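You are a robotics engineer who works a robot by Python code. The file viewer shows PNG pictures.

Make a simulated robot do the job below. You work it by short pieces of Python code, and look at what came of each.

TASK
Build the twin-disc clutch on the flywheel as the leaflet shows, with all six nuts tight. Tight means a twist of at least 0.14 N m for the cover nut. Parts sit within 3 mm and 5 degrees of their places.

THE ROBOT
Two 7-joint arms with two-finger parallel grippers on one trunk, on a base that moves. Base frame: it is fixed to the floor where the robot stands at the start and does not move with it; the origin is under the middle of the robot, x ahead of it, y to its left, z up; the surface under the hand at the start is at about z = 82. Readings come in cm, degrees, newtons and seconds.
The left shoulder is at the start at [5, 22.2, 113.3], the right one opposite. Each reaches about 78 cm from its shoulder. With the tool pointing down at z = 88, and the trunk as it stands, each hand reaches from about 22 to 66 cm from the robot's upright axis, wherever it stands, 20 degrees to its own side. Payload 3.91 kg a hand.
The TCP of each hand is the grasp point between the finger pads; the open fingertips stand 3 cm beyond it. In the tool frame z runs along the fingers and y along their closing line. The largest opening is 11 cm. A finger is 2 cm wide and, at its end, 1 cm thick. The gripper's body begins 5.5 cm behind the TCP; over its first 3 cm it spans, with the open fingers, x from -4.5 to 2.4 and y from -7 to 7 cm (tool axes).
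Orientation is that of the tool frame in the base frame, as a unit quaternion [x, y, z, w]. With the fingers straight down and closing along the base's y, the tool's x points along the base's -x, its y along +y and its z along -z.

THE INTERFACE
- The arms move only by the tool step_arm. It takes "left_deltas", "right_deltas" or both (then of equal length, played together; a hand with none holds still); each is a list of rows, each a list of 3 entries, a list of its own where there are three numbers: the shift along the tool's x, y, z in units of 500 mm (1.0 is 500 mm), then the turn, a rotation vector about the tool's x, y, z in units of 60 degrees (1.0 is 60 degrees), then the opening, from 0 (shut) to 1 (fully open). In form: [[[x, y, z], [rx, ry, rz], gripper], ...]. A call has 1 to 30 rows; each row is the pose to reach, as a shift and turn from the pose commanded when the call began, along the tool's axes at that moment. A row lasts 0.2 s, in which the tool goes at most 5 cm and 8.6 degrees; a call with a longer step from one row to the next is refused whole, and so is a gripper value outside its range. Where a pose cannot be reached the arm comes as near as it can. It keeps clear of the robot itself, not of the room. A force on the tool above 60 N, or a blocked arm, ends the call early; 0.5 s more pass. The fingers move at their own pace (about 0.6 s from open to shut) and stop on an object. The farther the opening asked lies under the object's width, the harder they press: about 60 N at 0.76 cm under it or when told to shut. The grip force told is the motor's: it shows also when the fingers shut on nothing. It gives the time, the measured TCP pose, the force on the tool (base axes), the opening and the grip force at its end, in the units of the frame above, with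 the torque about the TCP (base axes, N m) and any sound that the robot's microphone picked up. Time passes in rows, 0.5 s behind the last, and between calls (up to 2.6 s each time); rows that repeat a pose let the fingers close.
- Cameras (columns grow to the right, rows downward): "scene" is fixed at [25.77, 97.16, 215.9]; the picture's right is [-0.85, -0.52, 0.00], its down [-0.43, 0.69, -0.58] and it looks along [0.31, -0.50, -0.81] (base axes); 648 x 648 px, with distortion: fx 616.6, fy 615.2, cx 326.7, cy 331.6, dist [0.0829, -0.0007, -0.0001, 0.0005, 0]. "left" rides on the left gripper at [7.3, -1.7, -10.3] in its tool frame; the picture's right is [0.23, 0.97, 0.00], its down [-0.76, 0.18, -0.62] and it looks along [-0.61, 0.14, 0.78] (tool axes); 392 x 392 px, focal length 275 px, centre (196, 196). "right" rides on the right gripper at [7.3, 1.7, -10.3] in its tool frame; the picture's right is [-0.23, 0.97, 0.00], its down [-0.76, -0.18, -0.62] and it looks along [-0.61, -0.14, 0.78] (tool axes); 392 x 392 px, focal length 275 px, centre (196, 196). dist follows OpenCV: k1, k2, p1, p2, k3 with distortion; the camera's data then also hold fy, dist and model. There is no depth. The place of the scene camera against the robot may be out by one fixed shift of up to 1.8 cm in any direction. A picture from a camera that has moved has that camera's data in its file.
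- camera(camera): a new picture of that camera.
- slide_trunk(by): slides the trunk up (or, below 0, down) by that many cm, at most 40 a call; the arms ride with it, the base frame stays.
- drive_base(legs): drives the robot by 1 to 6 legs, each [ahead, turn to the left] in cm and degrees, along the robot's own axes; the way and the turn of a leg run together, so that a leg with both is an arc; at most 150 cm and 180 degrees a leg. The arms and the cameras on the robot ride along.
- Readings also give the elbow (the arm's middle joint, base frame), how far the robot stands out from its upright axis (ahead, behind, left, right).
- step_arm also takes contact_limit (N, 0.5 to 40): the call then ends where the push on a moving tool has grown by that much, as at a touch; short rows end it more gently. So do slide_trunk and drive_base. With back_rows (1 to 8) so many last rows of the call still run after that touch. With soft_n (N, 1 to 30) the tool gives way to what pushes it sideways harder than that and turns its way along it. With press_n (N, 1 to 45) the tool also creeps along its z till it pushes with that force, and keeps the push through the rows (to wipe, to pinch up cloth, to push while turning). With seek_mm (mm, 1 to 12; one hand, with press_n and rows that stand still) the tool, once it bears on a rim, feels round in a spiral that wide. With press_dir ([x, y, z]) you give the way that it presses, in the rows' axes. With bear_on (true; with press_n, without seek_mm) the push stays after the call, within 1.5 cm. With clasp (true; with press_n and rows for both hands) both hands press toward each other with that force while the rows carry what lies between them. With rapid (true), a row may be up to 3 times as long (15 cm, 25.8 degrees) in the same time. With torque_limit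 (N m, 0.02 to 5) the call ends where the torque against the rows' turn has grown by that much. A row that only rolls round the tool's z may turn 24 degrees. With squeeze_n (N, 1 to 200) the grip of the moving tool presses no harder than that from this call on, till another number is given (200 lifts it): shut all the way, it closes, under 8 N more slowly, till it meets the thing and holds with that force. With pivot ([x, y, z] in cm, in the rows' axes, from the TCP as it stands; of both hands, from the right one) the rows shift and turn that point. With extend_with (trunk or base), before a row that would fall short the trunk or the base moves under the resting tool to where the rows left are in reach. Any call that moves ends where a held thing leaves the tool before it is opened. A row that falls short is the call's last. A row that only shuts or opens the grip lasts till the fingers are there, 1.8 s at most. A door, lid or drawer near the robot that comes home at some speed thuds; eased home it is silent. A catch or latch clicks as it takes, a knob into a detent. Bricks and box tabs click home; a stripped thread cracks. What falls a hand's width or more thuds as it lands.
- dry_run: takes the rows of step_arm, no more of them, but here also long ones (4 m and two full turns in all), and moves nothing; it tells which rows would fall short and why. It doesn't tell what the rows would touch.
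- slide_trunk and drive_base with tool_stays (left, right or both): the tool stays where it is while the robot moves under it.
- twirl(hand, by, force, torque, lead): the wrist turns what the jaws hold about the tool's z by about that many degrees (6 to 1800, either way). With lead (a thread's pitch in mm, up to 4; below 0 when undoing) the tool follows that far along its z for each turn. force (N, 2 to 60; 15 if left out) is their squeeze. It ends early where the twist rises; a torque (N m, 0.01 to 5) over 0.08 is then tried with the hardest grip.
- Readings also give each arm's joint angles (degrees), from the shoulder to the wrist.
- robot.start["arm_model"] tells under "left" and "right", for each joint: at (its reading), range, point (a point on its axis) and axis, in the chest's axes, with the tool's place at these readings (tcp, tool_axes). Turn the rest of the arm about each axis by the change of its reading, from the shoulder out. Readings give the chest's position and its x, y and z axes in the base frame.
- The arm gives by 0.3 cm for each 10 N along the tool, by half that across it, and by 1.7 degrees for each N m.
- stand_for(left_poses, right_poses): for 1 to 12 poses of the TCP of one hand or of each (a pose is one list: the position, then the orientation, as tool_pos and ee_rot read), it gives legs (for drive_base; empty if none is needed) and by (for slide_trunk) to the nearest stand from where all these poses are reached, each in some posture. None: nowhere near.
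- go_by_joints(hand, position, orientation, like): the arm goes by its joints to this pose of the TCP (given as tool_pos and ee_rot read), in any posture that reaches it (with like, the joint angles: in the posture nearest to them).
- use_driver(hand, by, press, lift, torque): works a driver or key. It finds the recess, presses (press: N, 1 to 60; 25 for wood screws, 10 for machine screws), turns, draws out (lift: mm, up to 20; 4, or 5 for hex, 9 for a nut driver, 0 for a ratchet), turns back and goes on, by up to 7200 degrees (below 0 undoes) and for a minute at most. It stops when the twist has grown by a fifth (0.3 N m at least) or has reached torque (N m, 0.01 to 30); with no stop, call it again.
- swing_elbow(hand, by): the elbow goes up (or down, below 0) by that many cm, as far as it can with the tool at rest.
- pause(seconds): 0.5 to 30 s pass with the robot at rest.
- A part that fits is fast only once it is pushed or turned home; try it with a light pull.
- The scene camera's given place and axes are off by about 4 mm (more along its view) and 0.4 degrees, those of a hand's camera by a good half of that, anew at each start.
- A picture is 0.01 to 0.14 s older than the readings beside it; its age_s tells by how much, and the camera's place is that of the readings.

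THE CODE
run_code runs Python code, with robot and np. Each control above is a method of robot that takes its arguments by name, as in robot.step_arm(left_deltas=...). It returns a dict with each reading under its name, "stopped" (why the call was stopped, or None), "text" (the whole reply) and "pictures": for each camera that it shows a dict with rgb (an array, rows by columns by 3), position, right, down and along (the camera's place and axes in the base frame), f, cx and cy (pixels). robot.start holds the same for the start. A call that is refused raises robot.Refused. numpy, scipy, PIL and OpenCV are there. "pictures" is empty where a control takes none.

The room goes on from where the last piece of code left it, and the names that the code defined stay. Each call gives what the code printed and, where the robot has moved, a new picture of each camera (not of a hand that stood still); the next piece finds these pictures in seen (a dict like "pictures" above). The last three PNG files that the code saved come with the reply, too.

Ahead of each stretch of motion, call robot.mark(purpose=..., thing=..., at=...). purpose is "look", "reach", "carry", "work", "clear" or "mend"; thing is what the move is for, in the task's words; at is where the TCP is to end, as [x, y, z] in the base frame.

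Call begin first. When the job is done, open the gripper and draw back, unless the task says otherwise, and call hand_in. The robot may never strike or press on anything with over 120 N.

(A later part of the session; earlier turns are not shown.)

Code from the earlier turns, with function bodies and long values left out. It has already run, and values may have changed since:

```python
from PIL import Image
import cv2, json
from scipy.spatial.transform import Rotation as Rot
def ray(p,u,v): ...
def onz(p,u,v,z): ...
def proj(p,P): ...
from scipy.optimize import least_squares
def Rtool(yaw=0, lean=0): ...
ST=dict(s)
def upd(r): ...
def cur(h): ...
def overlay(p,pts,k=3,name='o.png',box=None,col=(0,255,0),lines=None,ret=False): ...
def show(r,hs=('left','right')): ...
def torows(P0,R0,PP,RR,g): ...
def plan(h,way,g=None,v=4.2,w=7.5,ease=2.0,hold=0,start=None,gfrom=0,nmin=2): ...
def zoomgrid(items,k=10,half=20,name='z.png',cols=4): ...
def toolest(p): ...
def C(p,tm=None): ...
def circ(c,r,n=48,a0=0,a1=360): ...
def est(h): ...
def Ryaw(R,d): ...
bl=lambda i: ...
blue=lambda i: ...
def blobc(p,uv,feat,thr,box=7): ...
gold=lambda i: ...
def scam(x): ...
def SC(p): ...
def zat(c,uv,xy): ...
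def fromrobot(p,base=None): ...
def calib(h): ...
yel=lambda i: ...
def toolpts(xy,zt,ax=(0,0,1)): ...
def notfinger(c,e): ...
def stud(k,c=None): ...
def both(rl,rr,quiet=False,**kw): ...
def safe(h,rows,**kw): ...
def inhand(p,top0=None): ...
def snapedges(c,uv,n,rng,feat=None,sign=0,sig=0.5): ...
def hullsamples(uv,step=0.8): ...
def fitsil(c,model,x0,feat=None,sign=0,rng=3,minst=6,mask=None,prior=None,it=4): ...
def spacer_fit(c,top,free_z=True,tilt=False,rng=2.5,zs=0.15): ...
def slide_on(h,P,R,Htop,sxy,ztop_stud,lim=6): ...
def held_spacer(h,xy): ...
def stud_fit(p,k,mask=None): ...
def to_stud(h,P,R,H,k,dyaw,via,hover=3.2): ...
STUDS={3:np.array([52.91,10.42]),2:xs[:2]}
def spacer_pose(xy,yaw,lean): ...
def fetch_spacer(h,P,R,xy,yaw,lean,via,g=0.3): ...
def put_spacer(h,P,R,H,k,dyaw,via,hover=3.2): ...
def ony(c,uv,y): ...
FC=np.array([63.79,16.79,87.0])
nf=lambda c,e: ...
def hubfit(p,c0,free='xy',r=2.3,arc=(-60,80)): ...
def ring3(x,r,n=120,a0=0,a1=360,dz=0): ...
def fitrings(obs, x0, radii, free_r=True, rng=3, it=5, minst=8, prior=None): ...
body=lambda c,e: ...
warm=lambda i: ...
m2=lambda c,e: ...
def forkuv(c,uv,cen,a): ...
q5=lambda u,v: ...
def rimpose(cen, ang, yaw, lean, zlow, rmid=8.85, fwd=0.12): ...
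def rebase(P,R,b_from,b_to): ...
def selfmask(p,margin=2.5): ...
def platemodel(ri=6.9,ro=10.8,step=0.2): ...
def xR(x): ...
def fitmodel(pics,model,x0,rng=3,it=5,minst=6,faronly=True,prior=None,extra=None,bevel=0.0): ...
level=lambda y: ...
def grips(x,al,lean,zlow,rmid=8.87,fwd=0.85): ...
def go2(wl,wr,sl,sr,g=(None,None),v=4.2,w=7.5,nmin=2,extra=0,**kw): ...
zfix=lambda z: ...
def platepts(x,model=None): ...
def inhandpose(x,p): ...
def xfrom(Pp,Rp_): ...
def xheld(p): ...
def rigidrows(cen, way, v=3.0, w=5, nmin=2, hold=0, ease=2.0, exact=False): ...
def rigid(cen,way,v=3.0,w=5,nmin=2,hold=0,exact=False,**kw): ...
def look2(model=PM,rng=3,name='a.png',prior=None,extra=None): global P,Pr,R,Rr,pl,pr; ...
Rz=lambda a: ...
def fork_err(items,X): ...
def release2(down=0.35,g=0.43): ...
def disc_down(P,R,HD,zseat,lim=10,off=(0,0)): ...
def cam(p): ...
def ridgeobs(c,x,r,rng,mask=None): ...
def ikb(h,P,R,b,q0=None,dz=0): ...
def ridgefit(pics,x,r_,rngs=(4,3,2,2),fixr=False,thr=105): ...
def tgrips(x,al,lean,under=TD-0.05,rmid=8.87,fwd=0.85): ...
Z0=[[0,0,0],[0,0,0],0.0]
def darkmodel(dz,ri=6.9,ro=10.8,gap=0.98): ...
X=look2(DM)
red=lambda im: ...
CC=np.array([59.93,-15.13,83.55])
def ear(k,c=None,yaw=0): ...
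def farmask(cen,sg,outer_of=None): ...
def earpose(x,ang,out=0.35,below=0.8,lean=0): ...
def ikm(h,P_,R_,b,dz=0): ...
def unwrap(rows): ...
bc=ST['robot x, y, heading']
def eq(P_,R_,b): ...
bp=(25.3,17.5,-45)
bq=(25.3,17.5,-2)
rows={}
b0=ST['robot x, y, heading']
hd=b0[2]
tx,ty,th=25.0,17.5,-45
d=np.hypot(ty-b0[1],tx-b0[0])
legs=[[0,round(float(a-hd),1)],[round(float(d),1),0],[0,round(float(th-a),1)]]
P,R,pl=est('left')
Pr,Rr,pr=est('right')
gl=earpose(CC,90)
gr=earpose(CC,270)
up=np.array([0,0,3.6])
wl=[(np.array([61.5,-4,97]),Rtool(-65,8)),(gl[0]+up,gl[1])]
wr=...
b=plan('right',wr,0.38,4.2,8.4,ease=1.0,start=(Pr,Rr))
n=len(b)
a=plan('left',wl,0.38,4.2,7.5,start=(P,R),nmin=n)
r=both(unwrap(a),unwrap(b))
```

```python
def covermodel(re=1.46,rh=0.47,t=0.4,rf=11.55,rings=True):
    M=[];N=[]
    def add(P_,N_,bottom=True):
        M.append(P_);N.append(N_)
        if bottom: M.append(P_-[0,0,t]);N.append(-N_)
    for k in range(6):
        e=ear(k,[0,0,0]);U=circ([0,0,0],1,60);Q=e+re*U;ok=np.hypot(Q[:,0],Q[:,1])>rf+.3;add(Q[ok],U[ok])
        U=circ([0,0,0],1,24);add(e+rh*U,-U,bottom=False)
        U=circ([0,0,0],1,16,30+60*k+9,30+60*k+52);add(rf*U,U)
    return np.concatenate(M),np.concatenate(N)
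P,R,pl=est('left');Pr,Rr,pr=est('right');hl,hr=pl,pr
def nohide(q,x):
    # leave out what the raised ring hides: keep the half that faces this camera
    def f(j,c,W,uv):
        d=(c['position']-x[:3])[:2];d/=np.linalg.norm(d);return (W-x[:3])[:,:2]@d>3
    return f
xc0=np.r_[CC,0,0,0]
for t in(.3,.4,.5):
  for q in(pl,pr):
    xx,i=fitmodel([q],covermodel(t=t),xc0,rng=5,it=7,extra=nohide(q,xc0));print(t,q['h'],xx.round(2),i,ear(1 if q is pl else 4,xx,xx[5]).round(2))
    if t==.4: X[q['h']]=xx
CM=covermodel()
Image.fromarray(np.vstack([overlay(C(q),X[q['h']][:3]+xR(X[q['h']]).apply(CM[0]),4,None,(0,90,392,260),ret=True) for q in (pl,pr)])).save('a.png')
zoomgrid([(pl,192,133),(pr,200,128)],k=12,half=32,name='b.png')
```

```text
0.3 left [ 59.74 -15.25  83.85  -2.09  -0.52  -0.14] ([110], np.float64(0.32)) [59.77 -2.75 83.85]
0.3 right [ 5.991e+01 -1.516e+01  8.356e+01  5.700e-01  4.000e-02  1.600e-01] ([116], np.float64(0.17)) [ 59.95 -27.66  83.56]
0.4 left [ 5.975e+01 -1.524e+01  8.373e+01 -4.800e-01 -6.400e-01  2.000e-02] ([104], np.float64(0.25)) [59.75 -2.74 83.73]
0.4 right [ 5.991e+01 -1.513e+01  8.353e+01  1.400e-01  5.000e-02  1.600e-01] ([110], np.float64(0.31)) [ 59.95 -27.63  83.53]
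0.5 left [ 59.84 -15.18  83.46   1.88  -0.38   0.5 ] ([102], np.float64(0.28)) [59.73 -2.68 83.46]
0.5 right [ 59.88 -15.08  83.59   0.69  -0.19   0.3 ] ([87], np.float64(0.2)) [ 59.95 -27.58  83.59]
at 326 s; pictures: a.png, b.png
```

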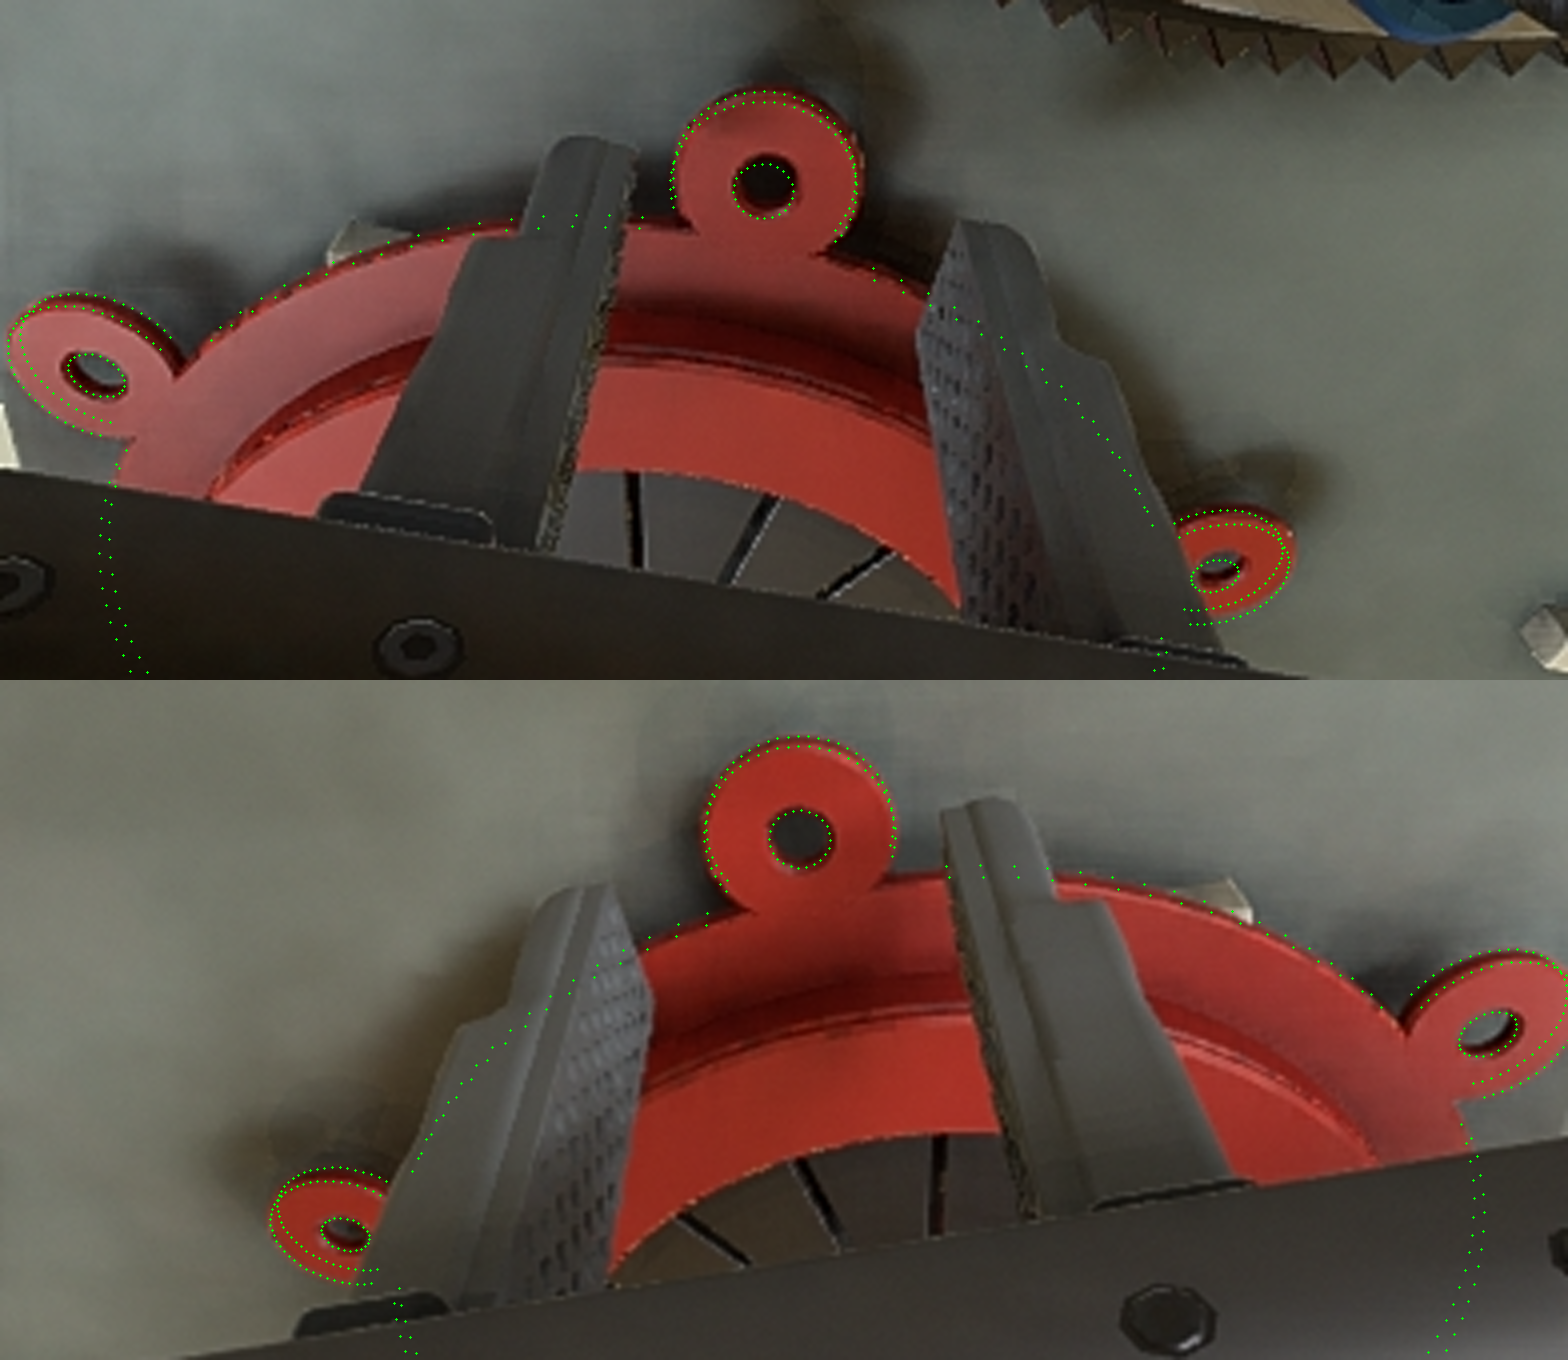

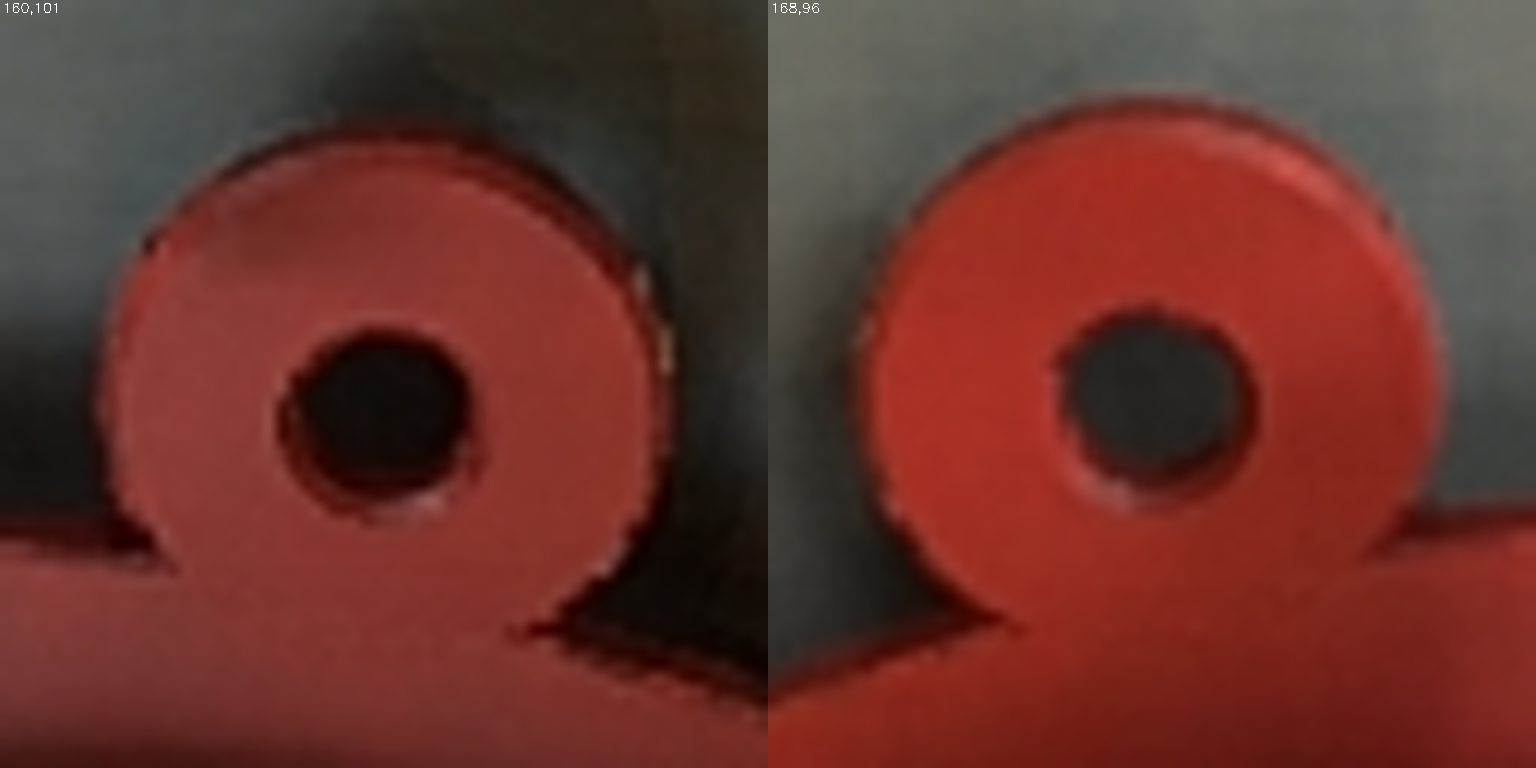

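```python
def chroma(p):
    im=p['rgb'].astype(float);f=(im[...,0]-im[...,1])/(im[...,0]+im[...,1]+12);q=dict(p);q['rgb']=np.repeat((np.clip(f,-.05,.3)*500+30)[...,None],3,2);return q
def covermodel(re=1.5,rh=0.45,t=0.4,rf=11.6,b=0.06):
    M=[];N=[]
    def add(P_,N_): M.extend([P_-[0,0,b],P_-[0,0,t-b]]);N.extend([N_,-N_])
    for k in range(6):
        e=ear(k,[0,0,0]);U=circ([0,0,0],1,60);Q=e+re*U;ok=np.hypot(Q[:,0],Q[:,1])>rf+.35;add(Q[ok],U[ok])
        U=circ([0,0,0],1,24);add(e+rh*U,-U)
        U=circ([0,0,0],1,16,30+60*k+10,30+60*k+51);add(rf*U,U)
    return np.concatenate(M),np.concatenate(N)
def coverfit(q,x0,Mo,rng=5,prior=None,it=7):
    return fitmodel([chroma(q)],Mo,x0,rng=rng,it=it,extra=nohide(q,x0),prior=prior,minst=25)
res=[]
for re in(1.45,1.5,1.55):
 for t in(.3,.4,.5):
  for rf in(11.5,11.6):
    o=[coverfit(q,xc0,covermodel(re=re,t=t,rf=rf),it=5,prior=level) for q in(pl,pr)]
    print(re,t,rf,[(a[0][[0,1,2,5]].round(2).tolist(),a[1][0][0],float(a[1][1])) for a in o])
Image.fromarray(np.hstack([cv2.resize(chroma(q)['rgb'][80:260].astype(np.uint8),None,fx=2,fy=2) for q in(pl,pr)])).save('a.png')
```

```text
1.45 0.3 11.5 [([59.89, -14.96, 83.72, 0.09], 102, 0.07), ([59.92, -15.26, 83.62, -0.04], 107, 0.07)]
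1.45 0.3 11.6 [([59.89, -14.96, 83.72, 0.1], 97, 0.08), ([59.93, -15.25, 83.62, -0.11], 106, 0.07)]
1.45 0.4 11.5 [([59.86, -14.99, 83.8, 0.32], 114, 0.09), ([59.93, -15.23, 83.62, -0.05], 124, 0.08)]
1.45 0.4 11.6 [([59.86, -14.99, 83.8, 0.32], 110, 0.09), ([59.93, -15.22, 83.61, -0.06], 118, 0.07)]
1.45 0.5 11.5 [([59.86, -15.02, 83.82, 0.26], 116, 0.07), ([59.93, -15.19, 83.62, 0.01], 127, 0.06)]
1.45 0.5 11.6 [([59.86, -15.02, 83.82, 0.26], 111, 0.08), ([59.93, -15.19, 83.62, -0.0], 121, 0.06)]
1.5 0.3 11.5 [([59.84, -15.01, 83.72, 0.05], 104, 0.06), ([59.93, -15.19, 83.54, 0.1], 127, 0.07)]
1.5 0.3 11.6 [([59.87, -15.04, 83.75, 0.41], 100, 0.05), ([59.95, -15.18, 83.54, 0.04], 129, 0.07)]
1.5 0.4 11.5 [([59.84, -15.05, 83.75, 0.18], 117, 0.08), ([59.93, -15.16, 83.57, 0.09], 134, 0.07)]
1.5 0.4 11.6 [([59.86, -15.06, 83.75, 0.23], 116, 0.07), ([59.94, -15.15, 83.56, 0.05], 134, 0.05)]
1.5 0.5 11.5 [([59.85, -15.1, 83.76, 0.19], 119, 0.05), ([59.94, -15.12, 83.57, 0.08], 129, 0.06)]
1.5 0.5 11.6 [([59.86, -15.1, 83.76, 0.18], 120, 0.07), ([59.95, -15.11, 83.56, 0.04], 131, 0.09)]
1.55 0.3 11.5 [([59.87, -15.11, 83.67, 0.23], 116, 0.09), ([59.94, -15.11, 83.5, 0.18], 124, 0.07)]
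1.55 0.3 11.6 [([59.87, -15.11, 83.67, 0.23], 121, 0.08), ([59.94, -15.11, 83.5, 0.16], 134, 0.07)]
1.55 0.4 11.5 [([59.85, -15.14, 83.7, 0.14], 125, 0.07), ([59.96, -15.07, 83.49, 0.11], 121, 0.07)]
1.55 0.4 11.6 [([59.86, -15.15, 83.69, 0.16], 128, 0.07), ([59.96, -15.07, 83.49, 0.11], 131, 0.07)]
1.55 0.5 11.5 [([59.84, -15.17, 83.73, 0.12], 124, 0.07), ([59.95, -15.04, 83.48, 0.2], 115, 0.06)]
1.55 0.5 11.6 [([59.85, -15.18, 83.72, 0.16], 129, 0.07), ([59.96, -15.04, 83.48, 0.15], 118, 0.05)]
at 326 s; pictures: a.png
```

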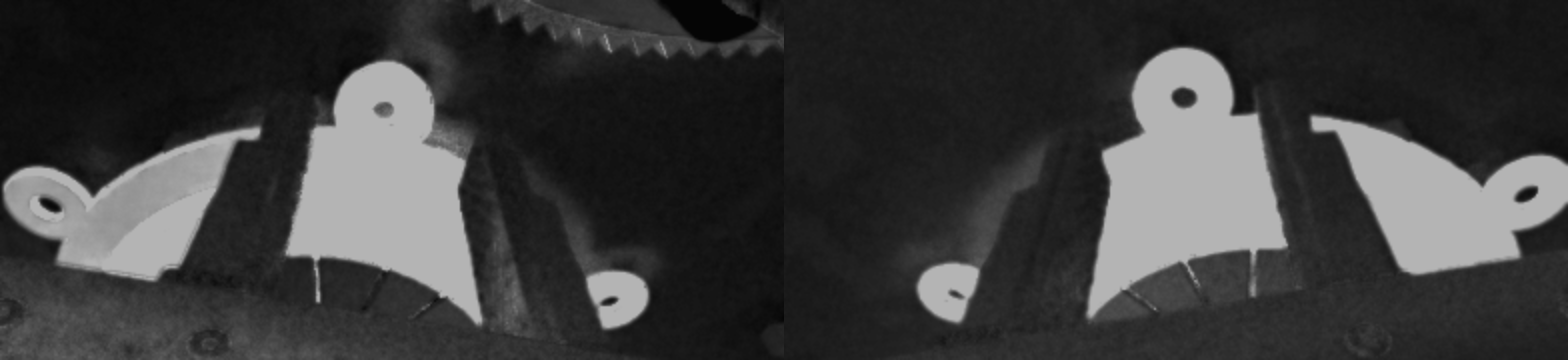

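```python
CM=covermodel(re=1.52,t=.45,rf=11.58)
Xc={'left':np.array([59.85,-15.1,83.7,0,0,.17]),'right':np.array([59.94,-15.11,83.55,0,0,.08])}
gl=earpose(Xc['left'],90.15,out=0.38,below=.85);gr=earpose(Xc['right'],270.1,out=0.38,below=.85);print(gl[0],gr[0])
r=go2([gl],[gr],(P,R),(Pr,Rr),v=1.5,nmin=3,contact_limit=6)
P,R,pl=est('left');Pr,Rr,pr=est('right');print(P-gl[0],Pr-gr[0])
if r['stopped'] is None:
    r=both([Z0],[Z0],squeeze_n=200)
```

```text
[59.81628028 -2.22004414 85.85      ] [ 59.96247983 -27.98998038  85.7       ]
t 327.9 stopped: None | base [25.38, 17.13, -43.8] chest z 112.9
  left [59.77, -2.18, 85.73] [0.707, 0.707, -0.001, 0.002] F [-0.3, -0.3, -1.1] T [-0.04, 0.0, 0.0] w 4.2 g 0.0 q [81.5, 34.2, -95.9, 111.0, -100.5, 82.5, -148.6] elb [72.8, 23.35, 108.93]
  right [59.94, -28.04, 85.79] [-0.707, 0.707, -0.001, 0.0] F [-0.6, 0.4, -0.1] T [0.02, -0.01, 0.04] w 4.2 g 0.1 q [80.4, 13.0, -88.6, 56.2, -97.4, 84.1, 89.8] elb [31.21, -25.81, 107.86]
  * left joints allow a turn about the tool's z of [20.0, -330.0]
  * right joints allow a turn about the tool's z of [80.0, -260.0]
  * stops so far 1
[ 0.02506039 -0.05483668 -0.0341547 ] [-0.00450682  0.04260539  0.09253134]
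t 328.4 stopped: None | base [25.38, 17.13, -43.8] chest z 112.9
  left [59.79, -2.21, 85.73] [0.704, 0.71, 0.0, -0.003] F [0.1, -1.6, -0.5] T [0.08, 0.05, 0.02] w 2.76 g 60.1 q [81.5, 34.0, -95.8, 110.6, -100.1, 82.7, -148.4] elb [72.95, 23.05, 108.89]
  right [59.95, -28.03, 85.84] [-0.707, 0.707, -0.001, 0.0] F [0.7, -0.1, -0.3] T [0.04, -0.03, 0.0] w 2.75 g 60.0 q [80.4, 13.0, -88.6, 56.2, -97.4, 84.1, 89.8] elb [31.21, -25.81, 107.86]
  * left joints allow a turn about the tool's z of [20.0, -330.0]
  * right joints allow a turn about the tool's z of [80.0, -260.0]
  * stops so far 1
at 328 s; pictures: scene, right, left
```

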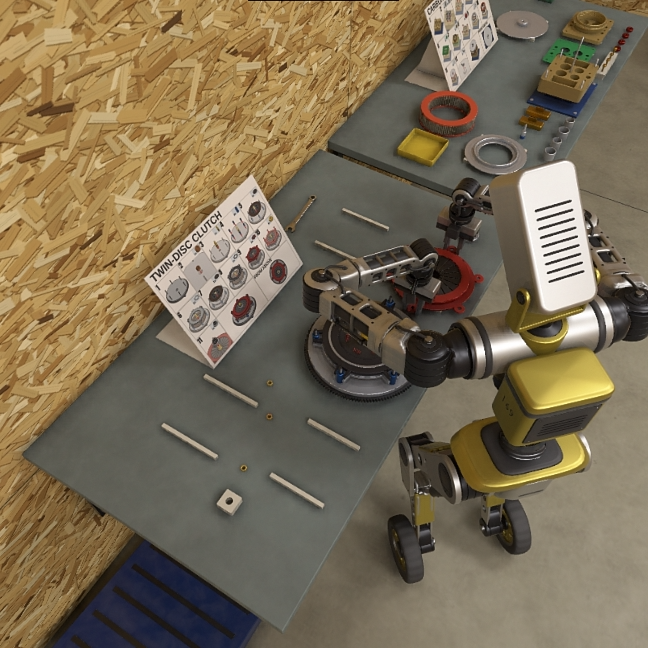

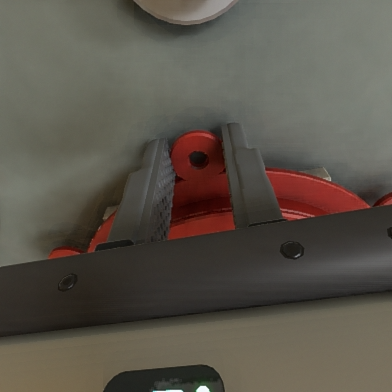

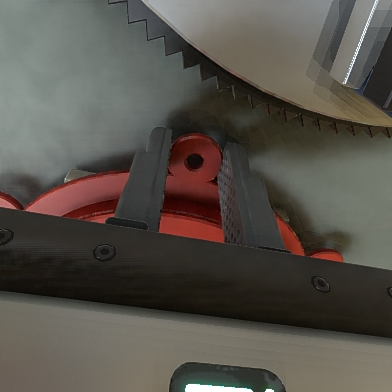

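```python
P,R,pl=est('left');Pr,Rr,pr=est('right');g0=(pl,pr)
CMD={'left':(P,gl[1]),'right':(Pr,gr[1])}
robot.mark(purpose='carry',thing='cover',at=[52.6,23.2,93.5])
cen=np.array([59.9,-15.11,83.6])
r=rigid(cen,[(np.array([0,0,3.0]),Rot.identity())],v=1.2,nmin=4,hold=1)
P,R,pl=est('left');Pr,Rr,pr=est('right')
zoomgrid([(g0[0],194,160),(pl,194,160),(g0[1],198,158),(pr,198,158)],k=8,half=45,name='a.png',cols=2)
```

```text
t 329.9 stopped: None | base [25.38, 17.13, -43.8] chest z 112.89
  left [59.92, -2.43, 88.92] [0.706, 0.708, 0.0, -0.004] F [0.0, -1.7, -8.4] T [0.1, 0.07, -0.05] w 2.76 g 59.9 q [84.5, 34.5, -93.4, 111.9, -96.4, 85.7, -148.4] elb [72.98, 22.92, 110.61]
  right [59.89, -28.11, 88.78] [-0.707, 0.707, 0.001, 0.0] F [0.8, 1.9, -8.2] T [0.01, -0.06, -0.05] w 2.74 g 59.4 q [83.1, 13.9, -87.5, 58.2, -96.1, 87.1, 90.8] elb [30.97, -26.24, 109.5]
  * left joints allow a turn about the tool's z of [20.0, -320.0]
  * right joints allow a turn about the tool's z of [80.0, -260.0]
  * stops so far 1
at 330 s; pictures: scene, right, left, a.png
```

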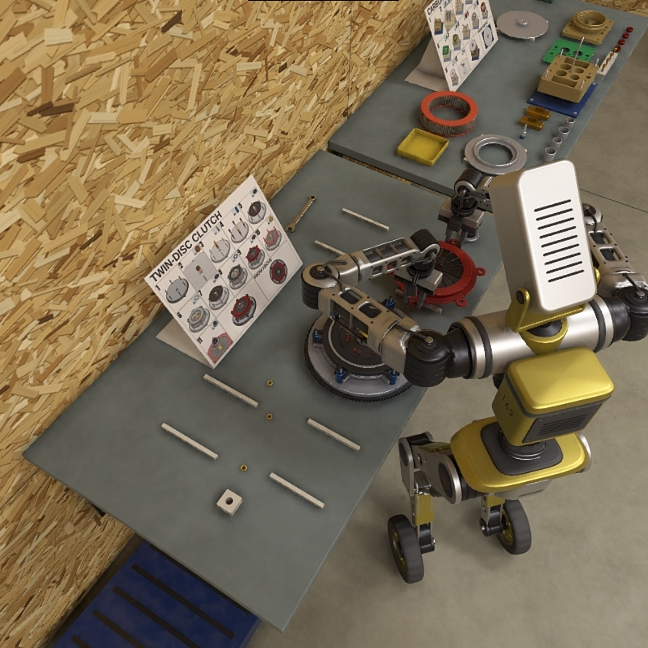

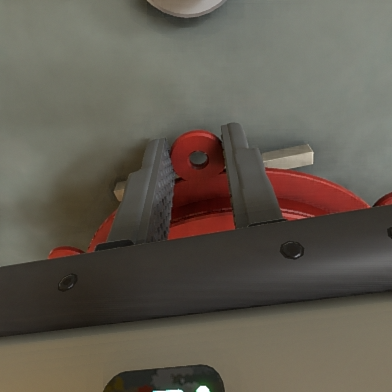

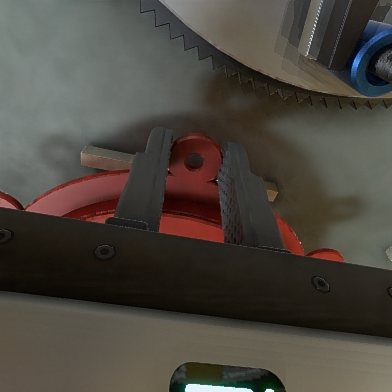

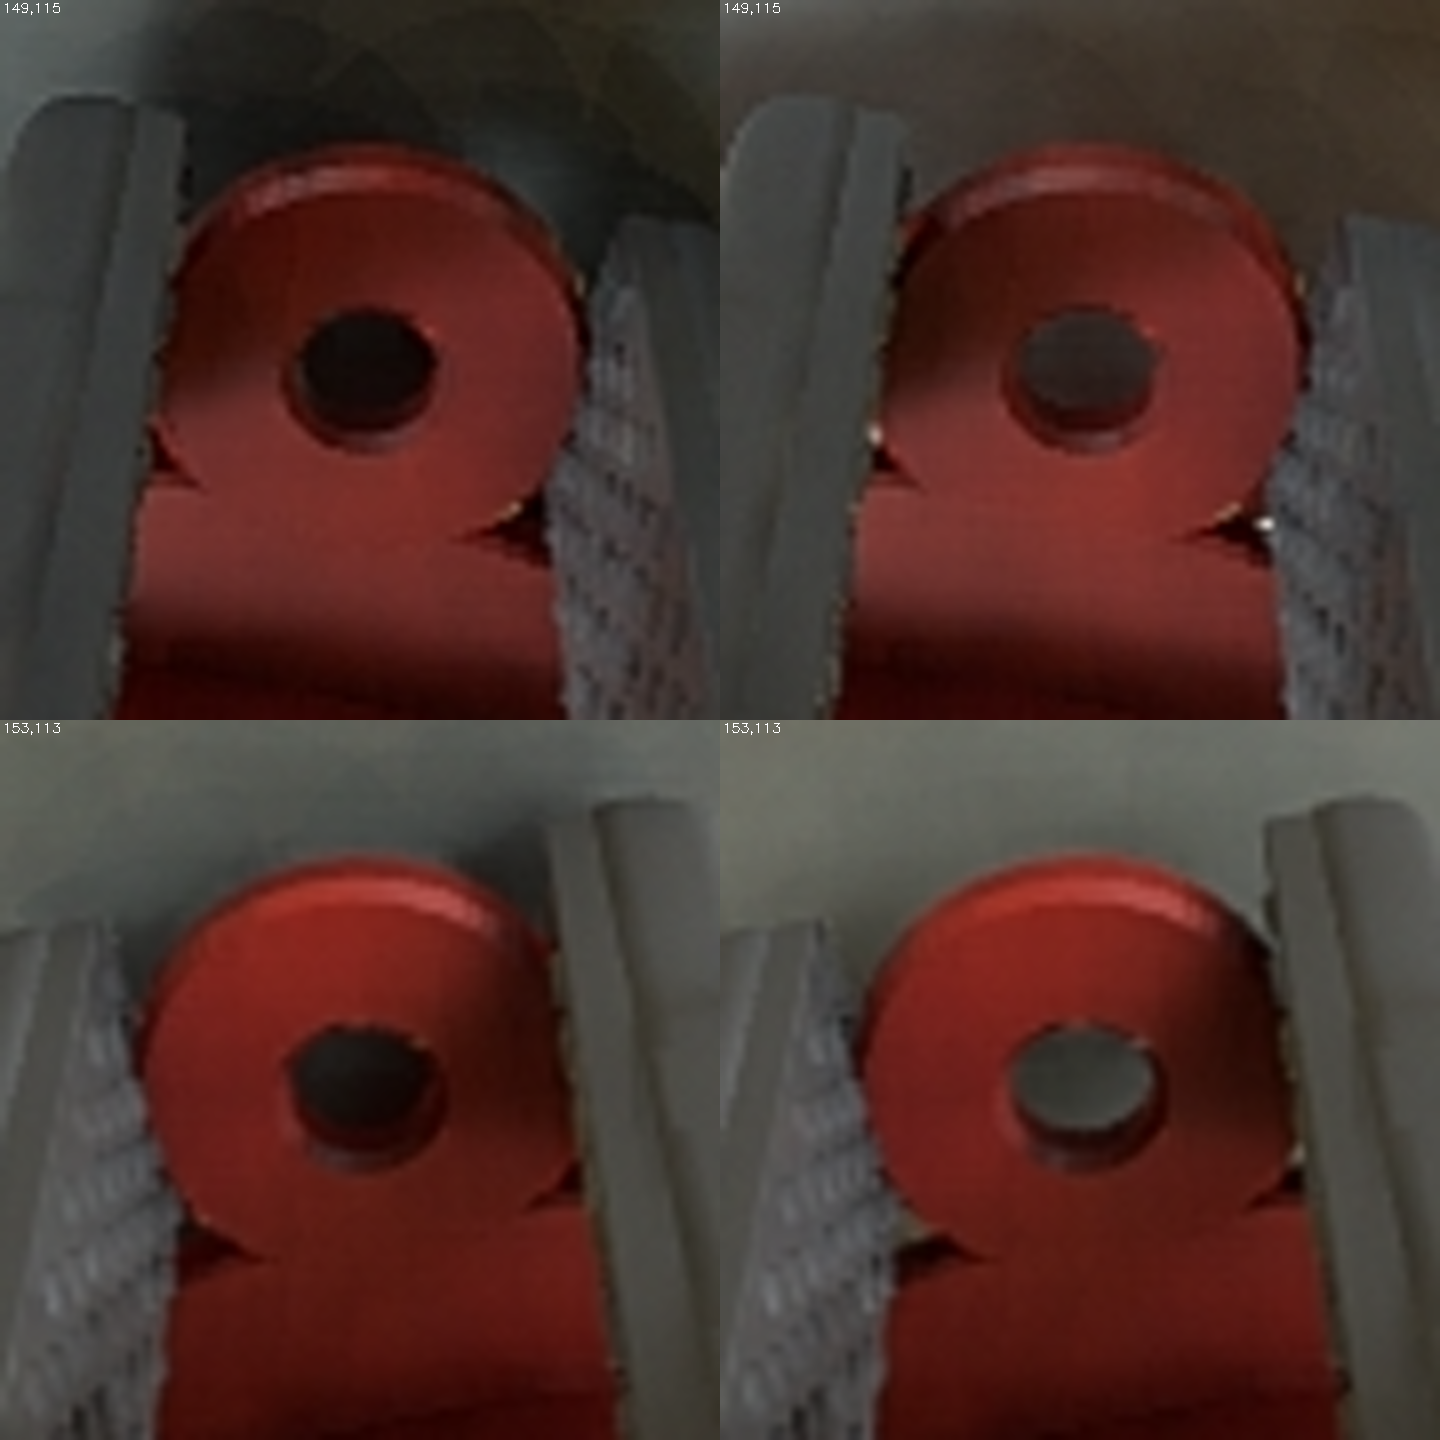

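```python
cen=np.array([59.9,-15.25,86.6]);tgt=fromrobot([38.41,0,99.0]);d=tgt-cen
r=rigid(cen,[(d*[.15,.15,.6],Rot.from_euler('z',3,degrees=True)),(d,Rot.from_euler('z',16.6,degrees=True))],v=2.8,hold=0)
hd0=ST['robot x, y, heading'][2]
print(min(cur('left')[0][2],cur('right')[0][2])-3)
if r['stopped'] is None and min(cur('left')[0][2],cur('right')[0][2])>100.6:
    r=upd(robot.drive_base(legs=[[0,round(-0.5-hd0,1)]]));show(r)
    dh=ST['robot x, y, heading'][2]-hd0
    CMD={h:(cur(h)[0],Ryaw(CMD[h][1],dh)) for h in CMD}
P,R,pl=est('left');Pr,Rr,pr=est('right')
```

```text
t 332.9 stopped: None | base [25.38, 17.13, -43.8] chest z 112.52
  left [49.42, 2.86, 101.21] [0.596, 0.803, 0.0, -0.002] F [-0.3, -0.7, -7.8] T [-0.09, 0.01, 0.06] w 2.76 g 59.8 q [100.2, 28.6, -81.8, 129.9, -74.5, 94.1, -106.9] elb [72.14, 20.4, 117.57]
  right [56.78, -21.74, 101.17] [0.802, -0.598, 0.001, -0.001] F [-0.4, 0.2, -10.3] T [-0.13, -0.07, 0.0] w 2.74 g 60.5 q [94.1, 19.0, -81.5, 78.8, -88.1, 100.2, 90.1] elb [28.92, -27.89, 114.81]
  * left joints allow a turn about the tool's z of [70.0, -340.0]
  * right joints allow a turn about the tool's z of [80.0, -260.0]
  * stops so far 1
98.17
t 335.4 stopped: None | base [25.36, 16.92, -0.1] chest z 112.52
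  left [52.43, 23.29, 101.23] [0.253, 0.967, -0.001, -0.001] F [0.0, 0.1, -9.4] T [-0.03, -0.05, 0.07] w 2.76 g 59.7 q [100.3, 28.5, -81.7, 130.0, -74.5, 94.1, -106.6] elb [56.58, 51.89, 117.83]
  right [74.68, 10.71, 101.16] [0.967, -0.256, 0.0, -0.001] F [0.4, -1.4, -9.5] T [-0.04, -0.07, -0.02] w 2.74 g 60.2 q [94.2, 19.1, -81.5, 78.9, -88.1, 100.3, 90.0] elb [59.01, -12.83, 115.03]
  * stops so far 1
at 335 s; pictures: scene, right, left
```

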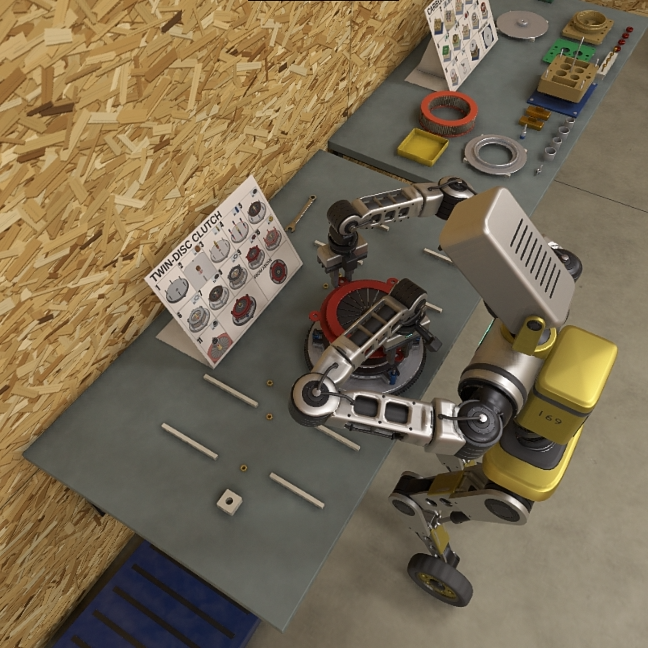

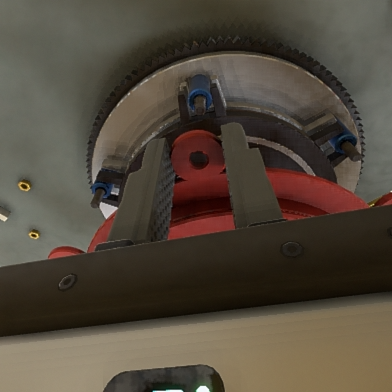

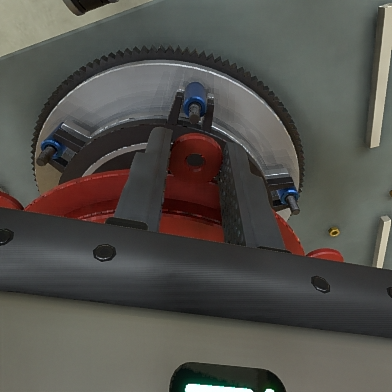

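```python
it=[];v0=(pl,pr)
for q,ks in((pl,(1,2,3)),(pr,(4,5,0))):
    for k in ks:
        s_=np.r_[STUDS[k],92.85];uv=proj(C(q),[s_])[0];print(q['h'],k,uv.round(1));it.append((q,*uv,proj(C(q),circ(s_,.38,20))))
zoomgrid(it,k=12,half=20,name='a.png',cols=3)
def holefit(q,z,xy=None):
    c=C(q);P_,R_=toolest(q);e0=np.r_[(P_+R_.apply([-.38,0,0]))[:2] if xy is None else xy,z]
    return e0
zoomgrid([(pl,194,160),(pr,198,158)],k=12,half=32,name='b.png',cols=2)
```

```text
left 1 [296.3 212. ]
left 2 [193.5 119.1]
left 3 [ 39.1 162.4]
right 4 [358.7 155.2]
right 5 [200.1 107.9]
right 0 [ 93.9 204.9]
at 335 s; pictures: a.png, b.png
```

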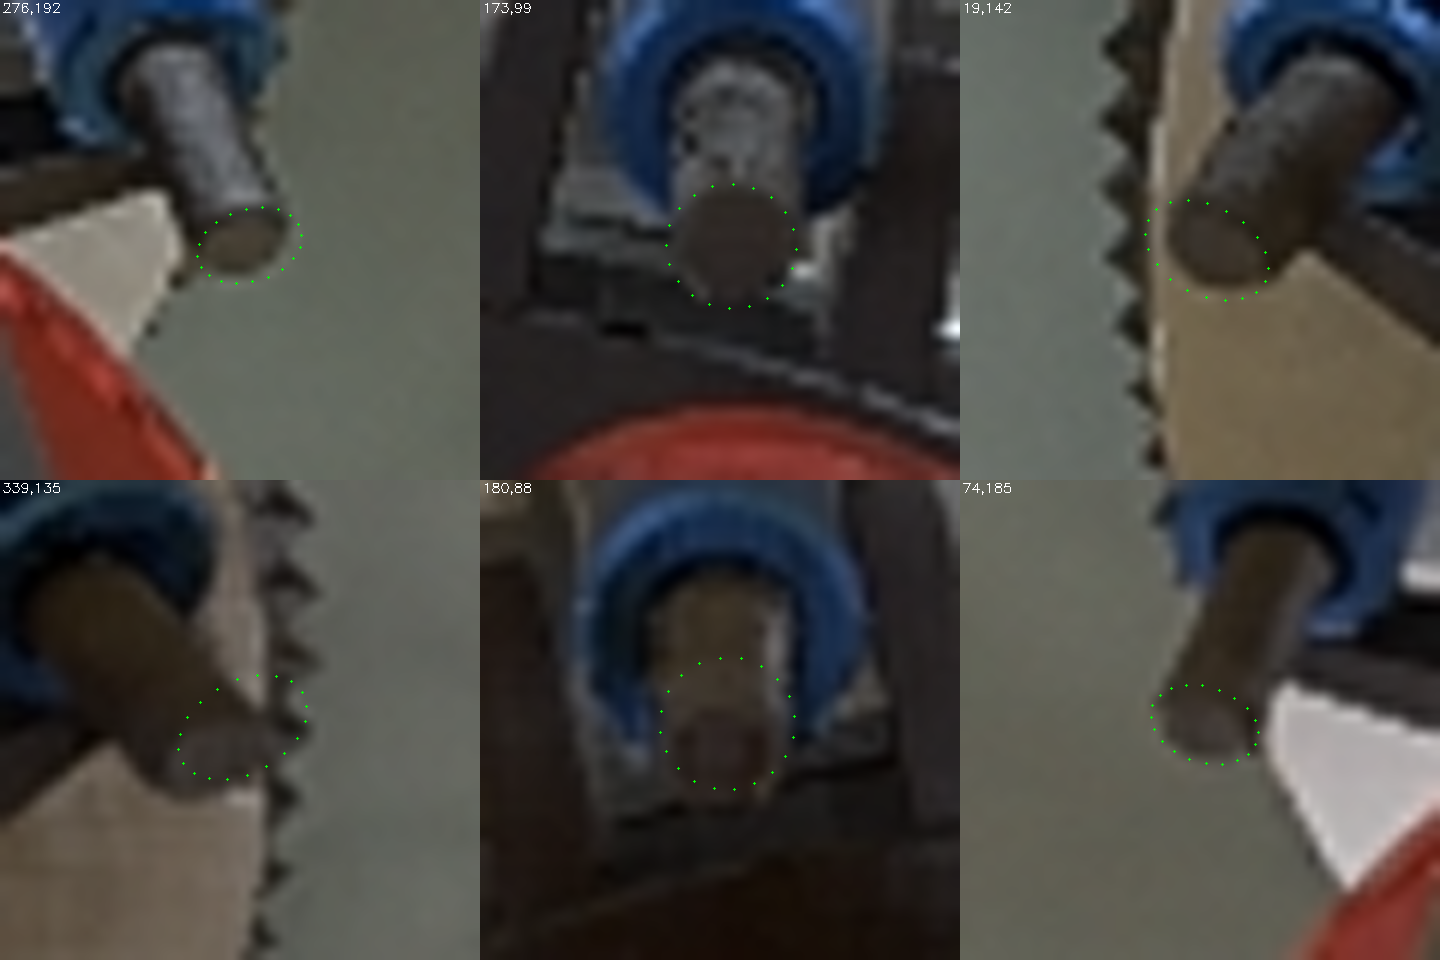

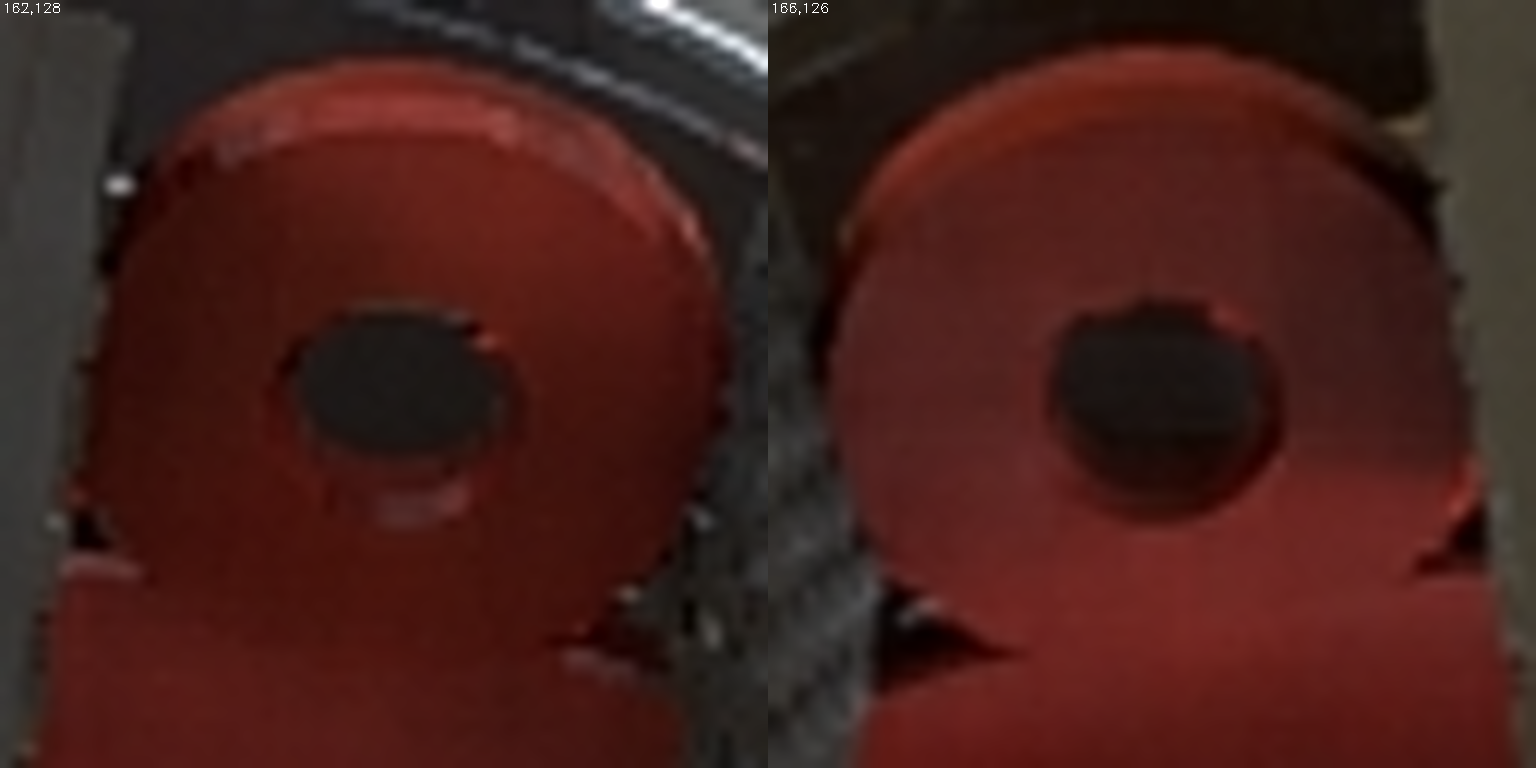

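```python
SU={('left',1):(295.5,211.8),('left',2):(193.6,119.0),('left',3):(40.0,162.0),('right',4):(356.4,158.0),('right',5):(199.7,110.0),('right',0):(94.1,205.2)}
HU={'left':(194.9,159.4),'right':(198.2,157.1)};HZ={'left':2.34,'right':2.49}
def intool(q,uv,zt):
    P_,R_=toolest(q);c=C(q);o_=R_.inv().apply(c['position']-P_);d=R_.inv().apply(ray(c,*uv));return o_+d*(zt-o_[2])/d[2]
def hexfit(obs,z0=92.85):
    def f(y): return np.concatenate([proj(c,[np.r_[ear(k,[y[0],y[1],0],y[3])[:2],y[2]]])[0]-uv for c,k,uv in obs])
    o=least_squares(f,np.r_[FC[:2],z0,0]);return o.x,o.fun
HT={};S_={}
for q in(pl,pr):
    h=q['h'];HT[h]=intool(q,HU[h],HZ[h]);P_,R_=toolest(q);H=P_+R_.apply(HT[h])
    y,res=hexfit([(C(q),k,np.array(uv)) for (hh,k),uv in SU.items() if hh==h]);k=2 if h=='left' else 5
    S_[h]=onz(C(q),*SU[(h,k)],y[2])
    print(h,'hole in tool',HT[h].round(3),'hole',H.round(3),'| studs',y.round(3),res.round(2),'own stud',S_[h].round(3),onz(C(q),*SU[(h,k)],92.85).round(3),'tool z axis',R_.as_matrix()[:,2].round(4))
def cover_err(H,S):
    dl,dr=(S['left']-H['left'])[:2],(S['right']-H['right'])[:2];u=(H['left']-H['right'])[:2];L=np.linalg.norm(u);u/=L;v=np.array([-u[1],u[0]])
    print('holes %.2f apart, studs %.2f; left (u,v) %.3f %.3f right %.3f %.3f'%(L,np.linalg.norm((S['left']-S['right'])[:2]),dl@u,dl@v,dr@u,dr@v))
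    return (dl+dr)/2,np.degrees((dl-dr)@v/25)
def holes(pl,pr): return {q['h']:toolest(q)[0]+toolest(q)[1].apply(HT[q['h']]) for q in(pl,pr)}
H=holes(pl,pr);print(cover_err(H,S_))
```

```text
left hole in tool [-0.114 -0.016  2.34 ] hole [52.589 23.251 98.851] | studs [63.673 16.848 92.939  0.146] [-0.09 -0.17  0.18  0.07 -0.12  0.08] own stud [52.823 23.059 92.939] [52.859 23.048 92.85 ] tool z axis [-0.0032 -0.0011 -1.    ]
right hole in tool [-0.281  0.029  2.49 ] hole [74.532 10.906 98.64 ] | studs [6.3794e+01 1.6876e+01 9.2905e+01 4.4000e-02] [-0.04 -0.27  0.22  0.27 -0.24 -0.04] own stud [74.648 10.633 92.905] [74.632 10.647 92.85 ] tool z axis [ 0.001   0.0024 -1.    ]
holes 25.18 apart, studs 25.11; left (u,v) -0.298 0.052 right -0.235 0.182
(array([ 0.17478554, -0.23253687]), np.float64(-0.29622963982260414))
at 335 s; pictures: none, as the robot has not moved
```

```python
dxy,dyaw=cover_err(H,S_);cen=(H['left']+H['right'])/2;dR=Rot.from_euler('z',dyaw,degrees=True)
dz=93.6-(cen[2]-.06)
r=rigid(cen,[(np.r_[dxy,-1.2],dR),(np.r_[dxy,dz],dR)],v=1.2,contact_limit=6)
P,R,pl=est('left');Pr,Rr,pr=est('right');H=holes(pl,pr);print(H);print(cover_err(H,S_))
it=[]
for q in(pl,pr):
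    h=q['h'];it.append((q,*HU[h],proj(C(q),circ(S_[h],.33,20))))
zoomgrid(it+[(pl,*HU['left']),(pr,*HU['right'])],k=14,half=24,name='a.png',cols=2)
```

```text
holes 25.18 apart, studs 25.11; left (u,v) -0.298 0.052 right -0.235 0.182
t 338.0 stopped: None | base [25.36, 16.92, -0.1] chest z 112.51
  left [52.67, 23.26, 96.12] [0.254, 0.967, -0.001, -0.002] F [-0.9, 1.5, -9.1] T [-0.03, 0.05, 0.06] w 2.76 g 59.7 q [94.3, 28.3, -87.8, 131.5, -84.2, 90.6, -106.1] elb [57.51, 51.67, 114.24]
  right [74.88, 10.55, 96.05] [0.967, -0.256, 0.0, -0.001] F [0.5, -1.5, -8.2] T [0.06, -0.02, 0.08] w 2.74 g 60.3 q [89.3, 20.1, -84.0, 80.5, -91.6, 95.4, 90.0] elb [58.82, -13.67, 112.26]
  * left joints allow a turn about the tool's z of [60.0, -280.0]
  * right joints allow a turn about the tool's z of [80.0, -260.0]
  * stops so far 1
{'left': array([52.78162967, 23.13235257, 93.75178782]), 'right': array([74.652235  , 10.73299668, 93.57345455])}
holes 25.14 apart, studs 25.11; left (u,v) -0.072 0.043 right -0.046 0.089
(array([ 0.01871636, -0.0865941 ]), np.float64(-0.10632066335746727))
at 338 s; pictures: scene, right, left, a.png
```

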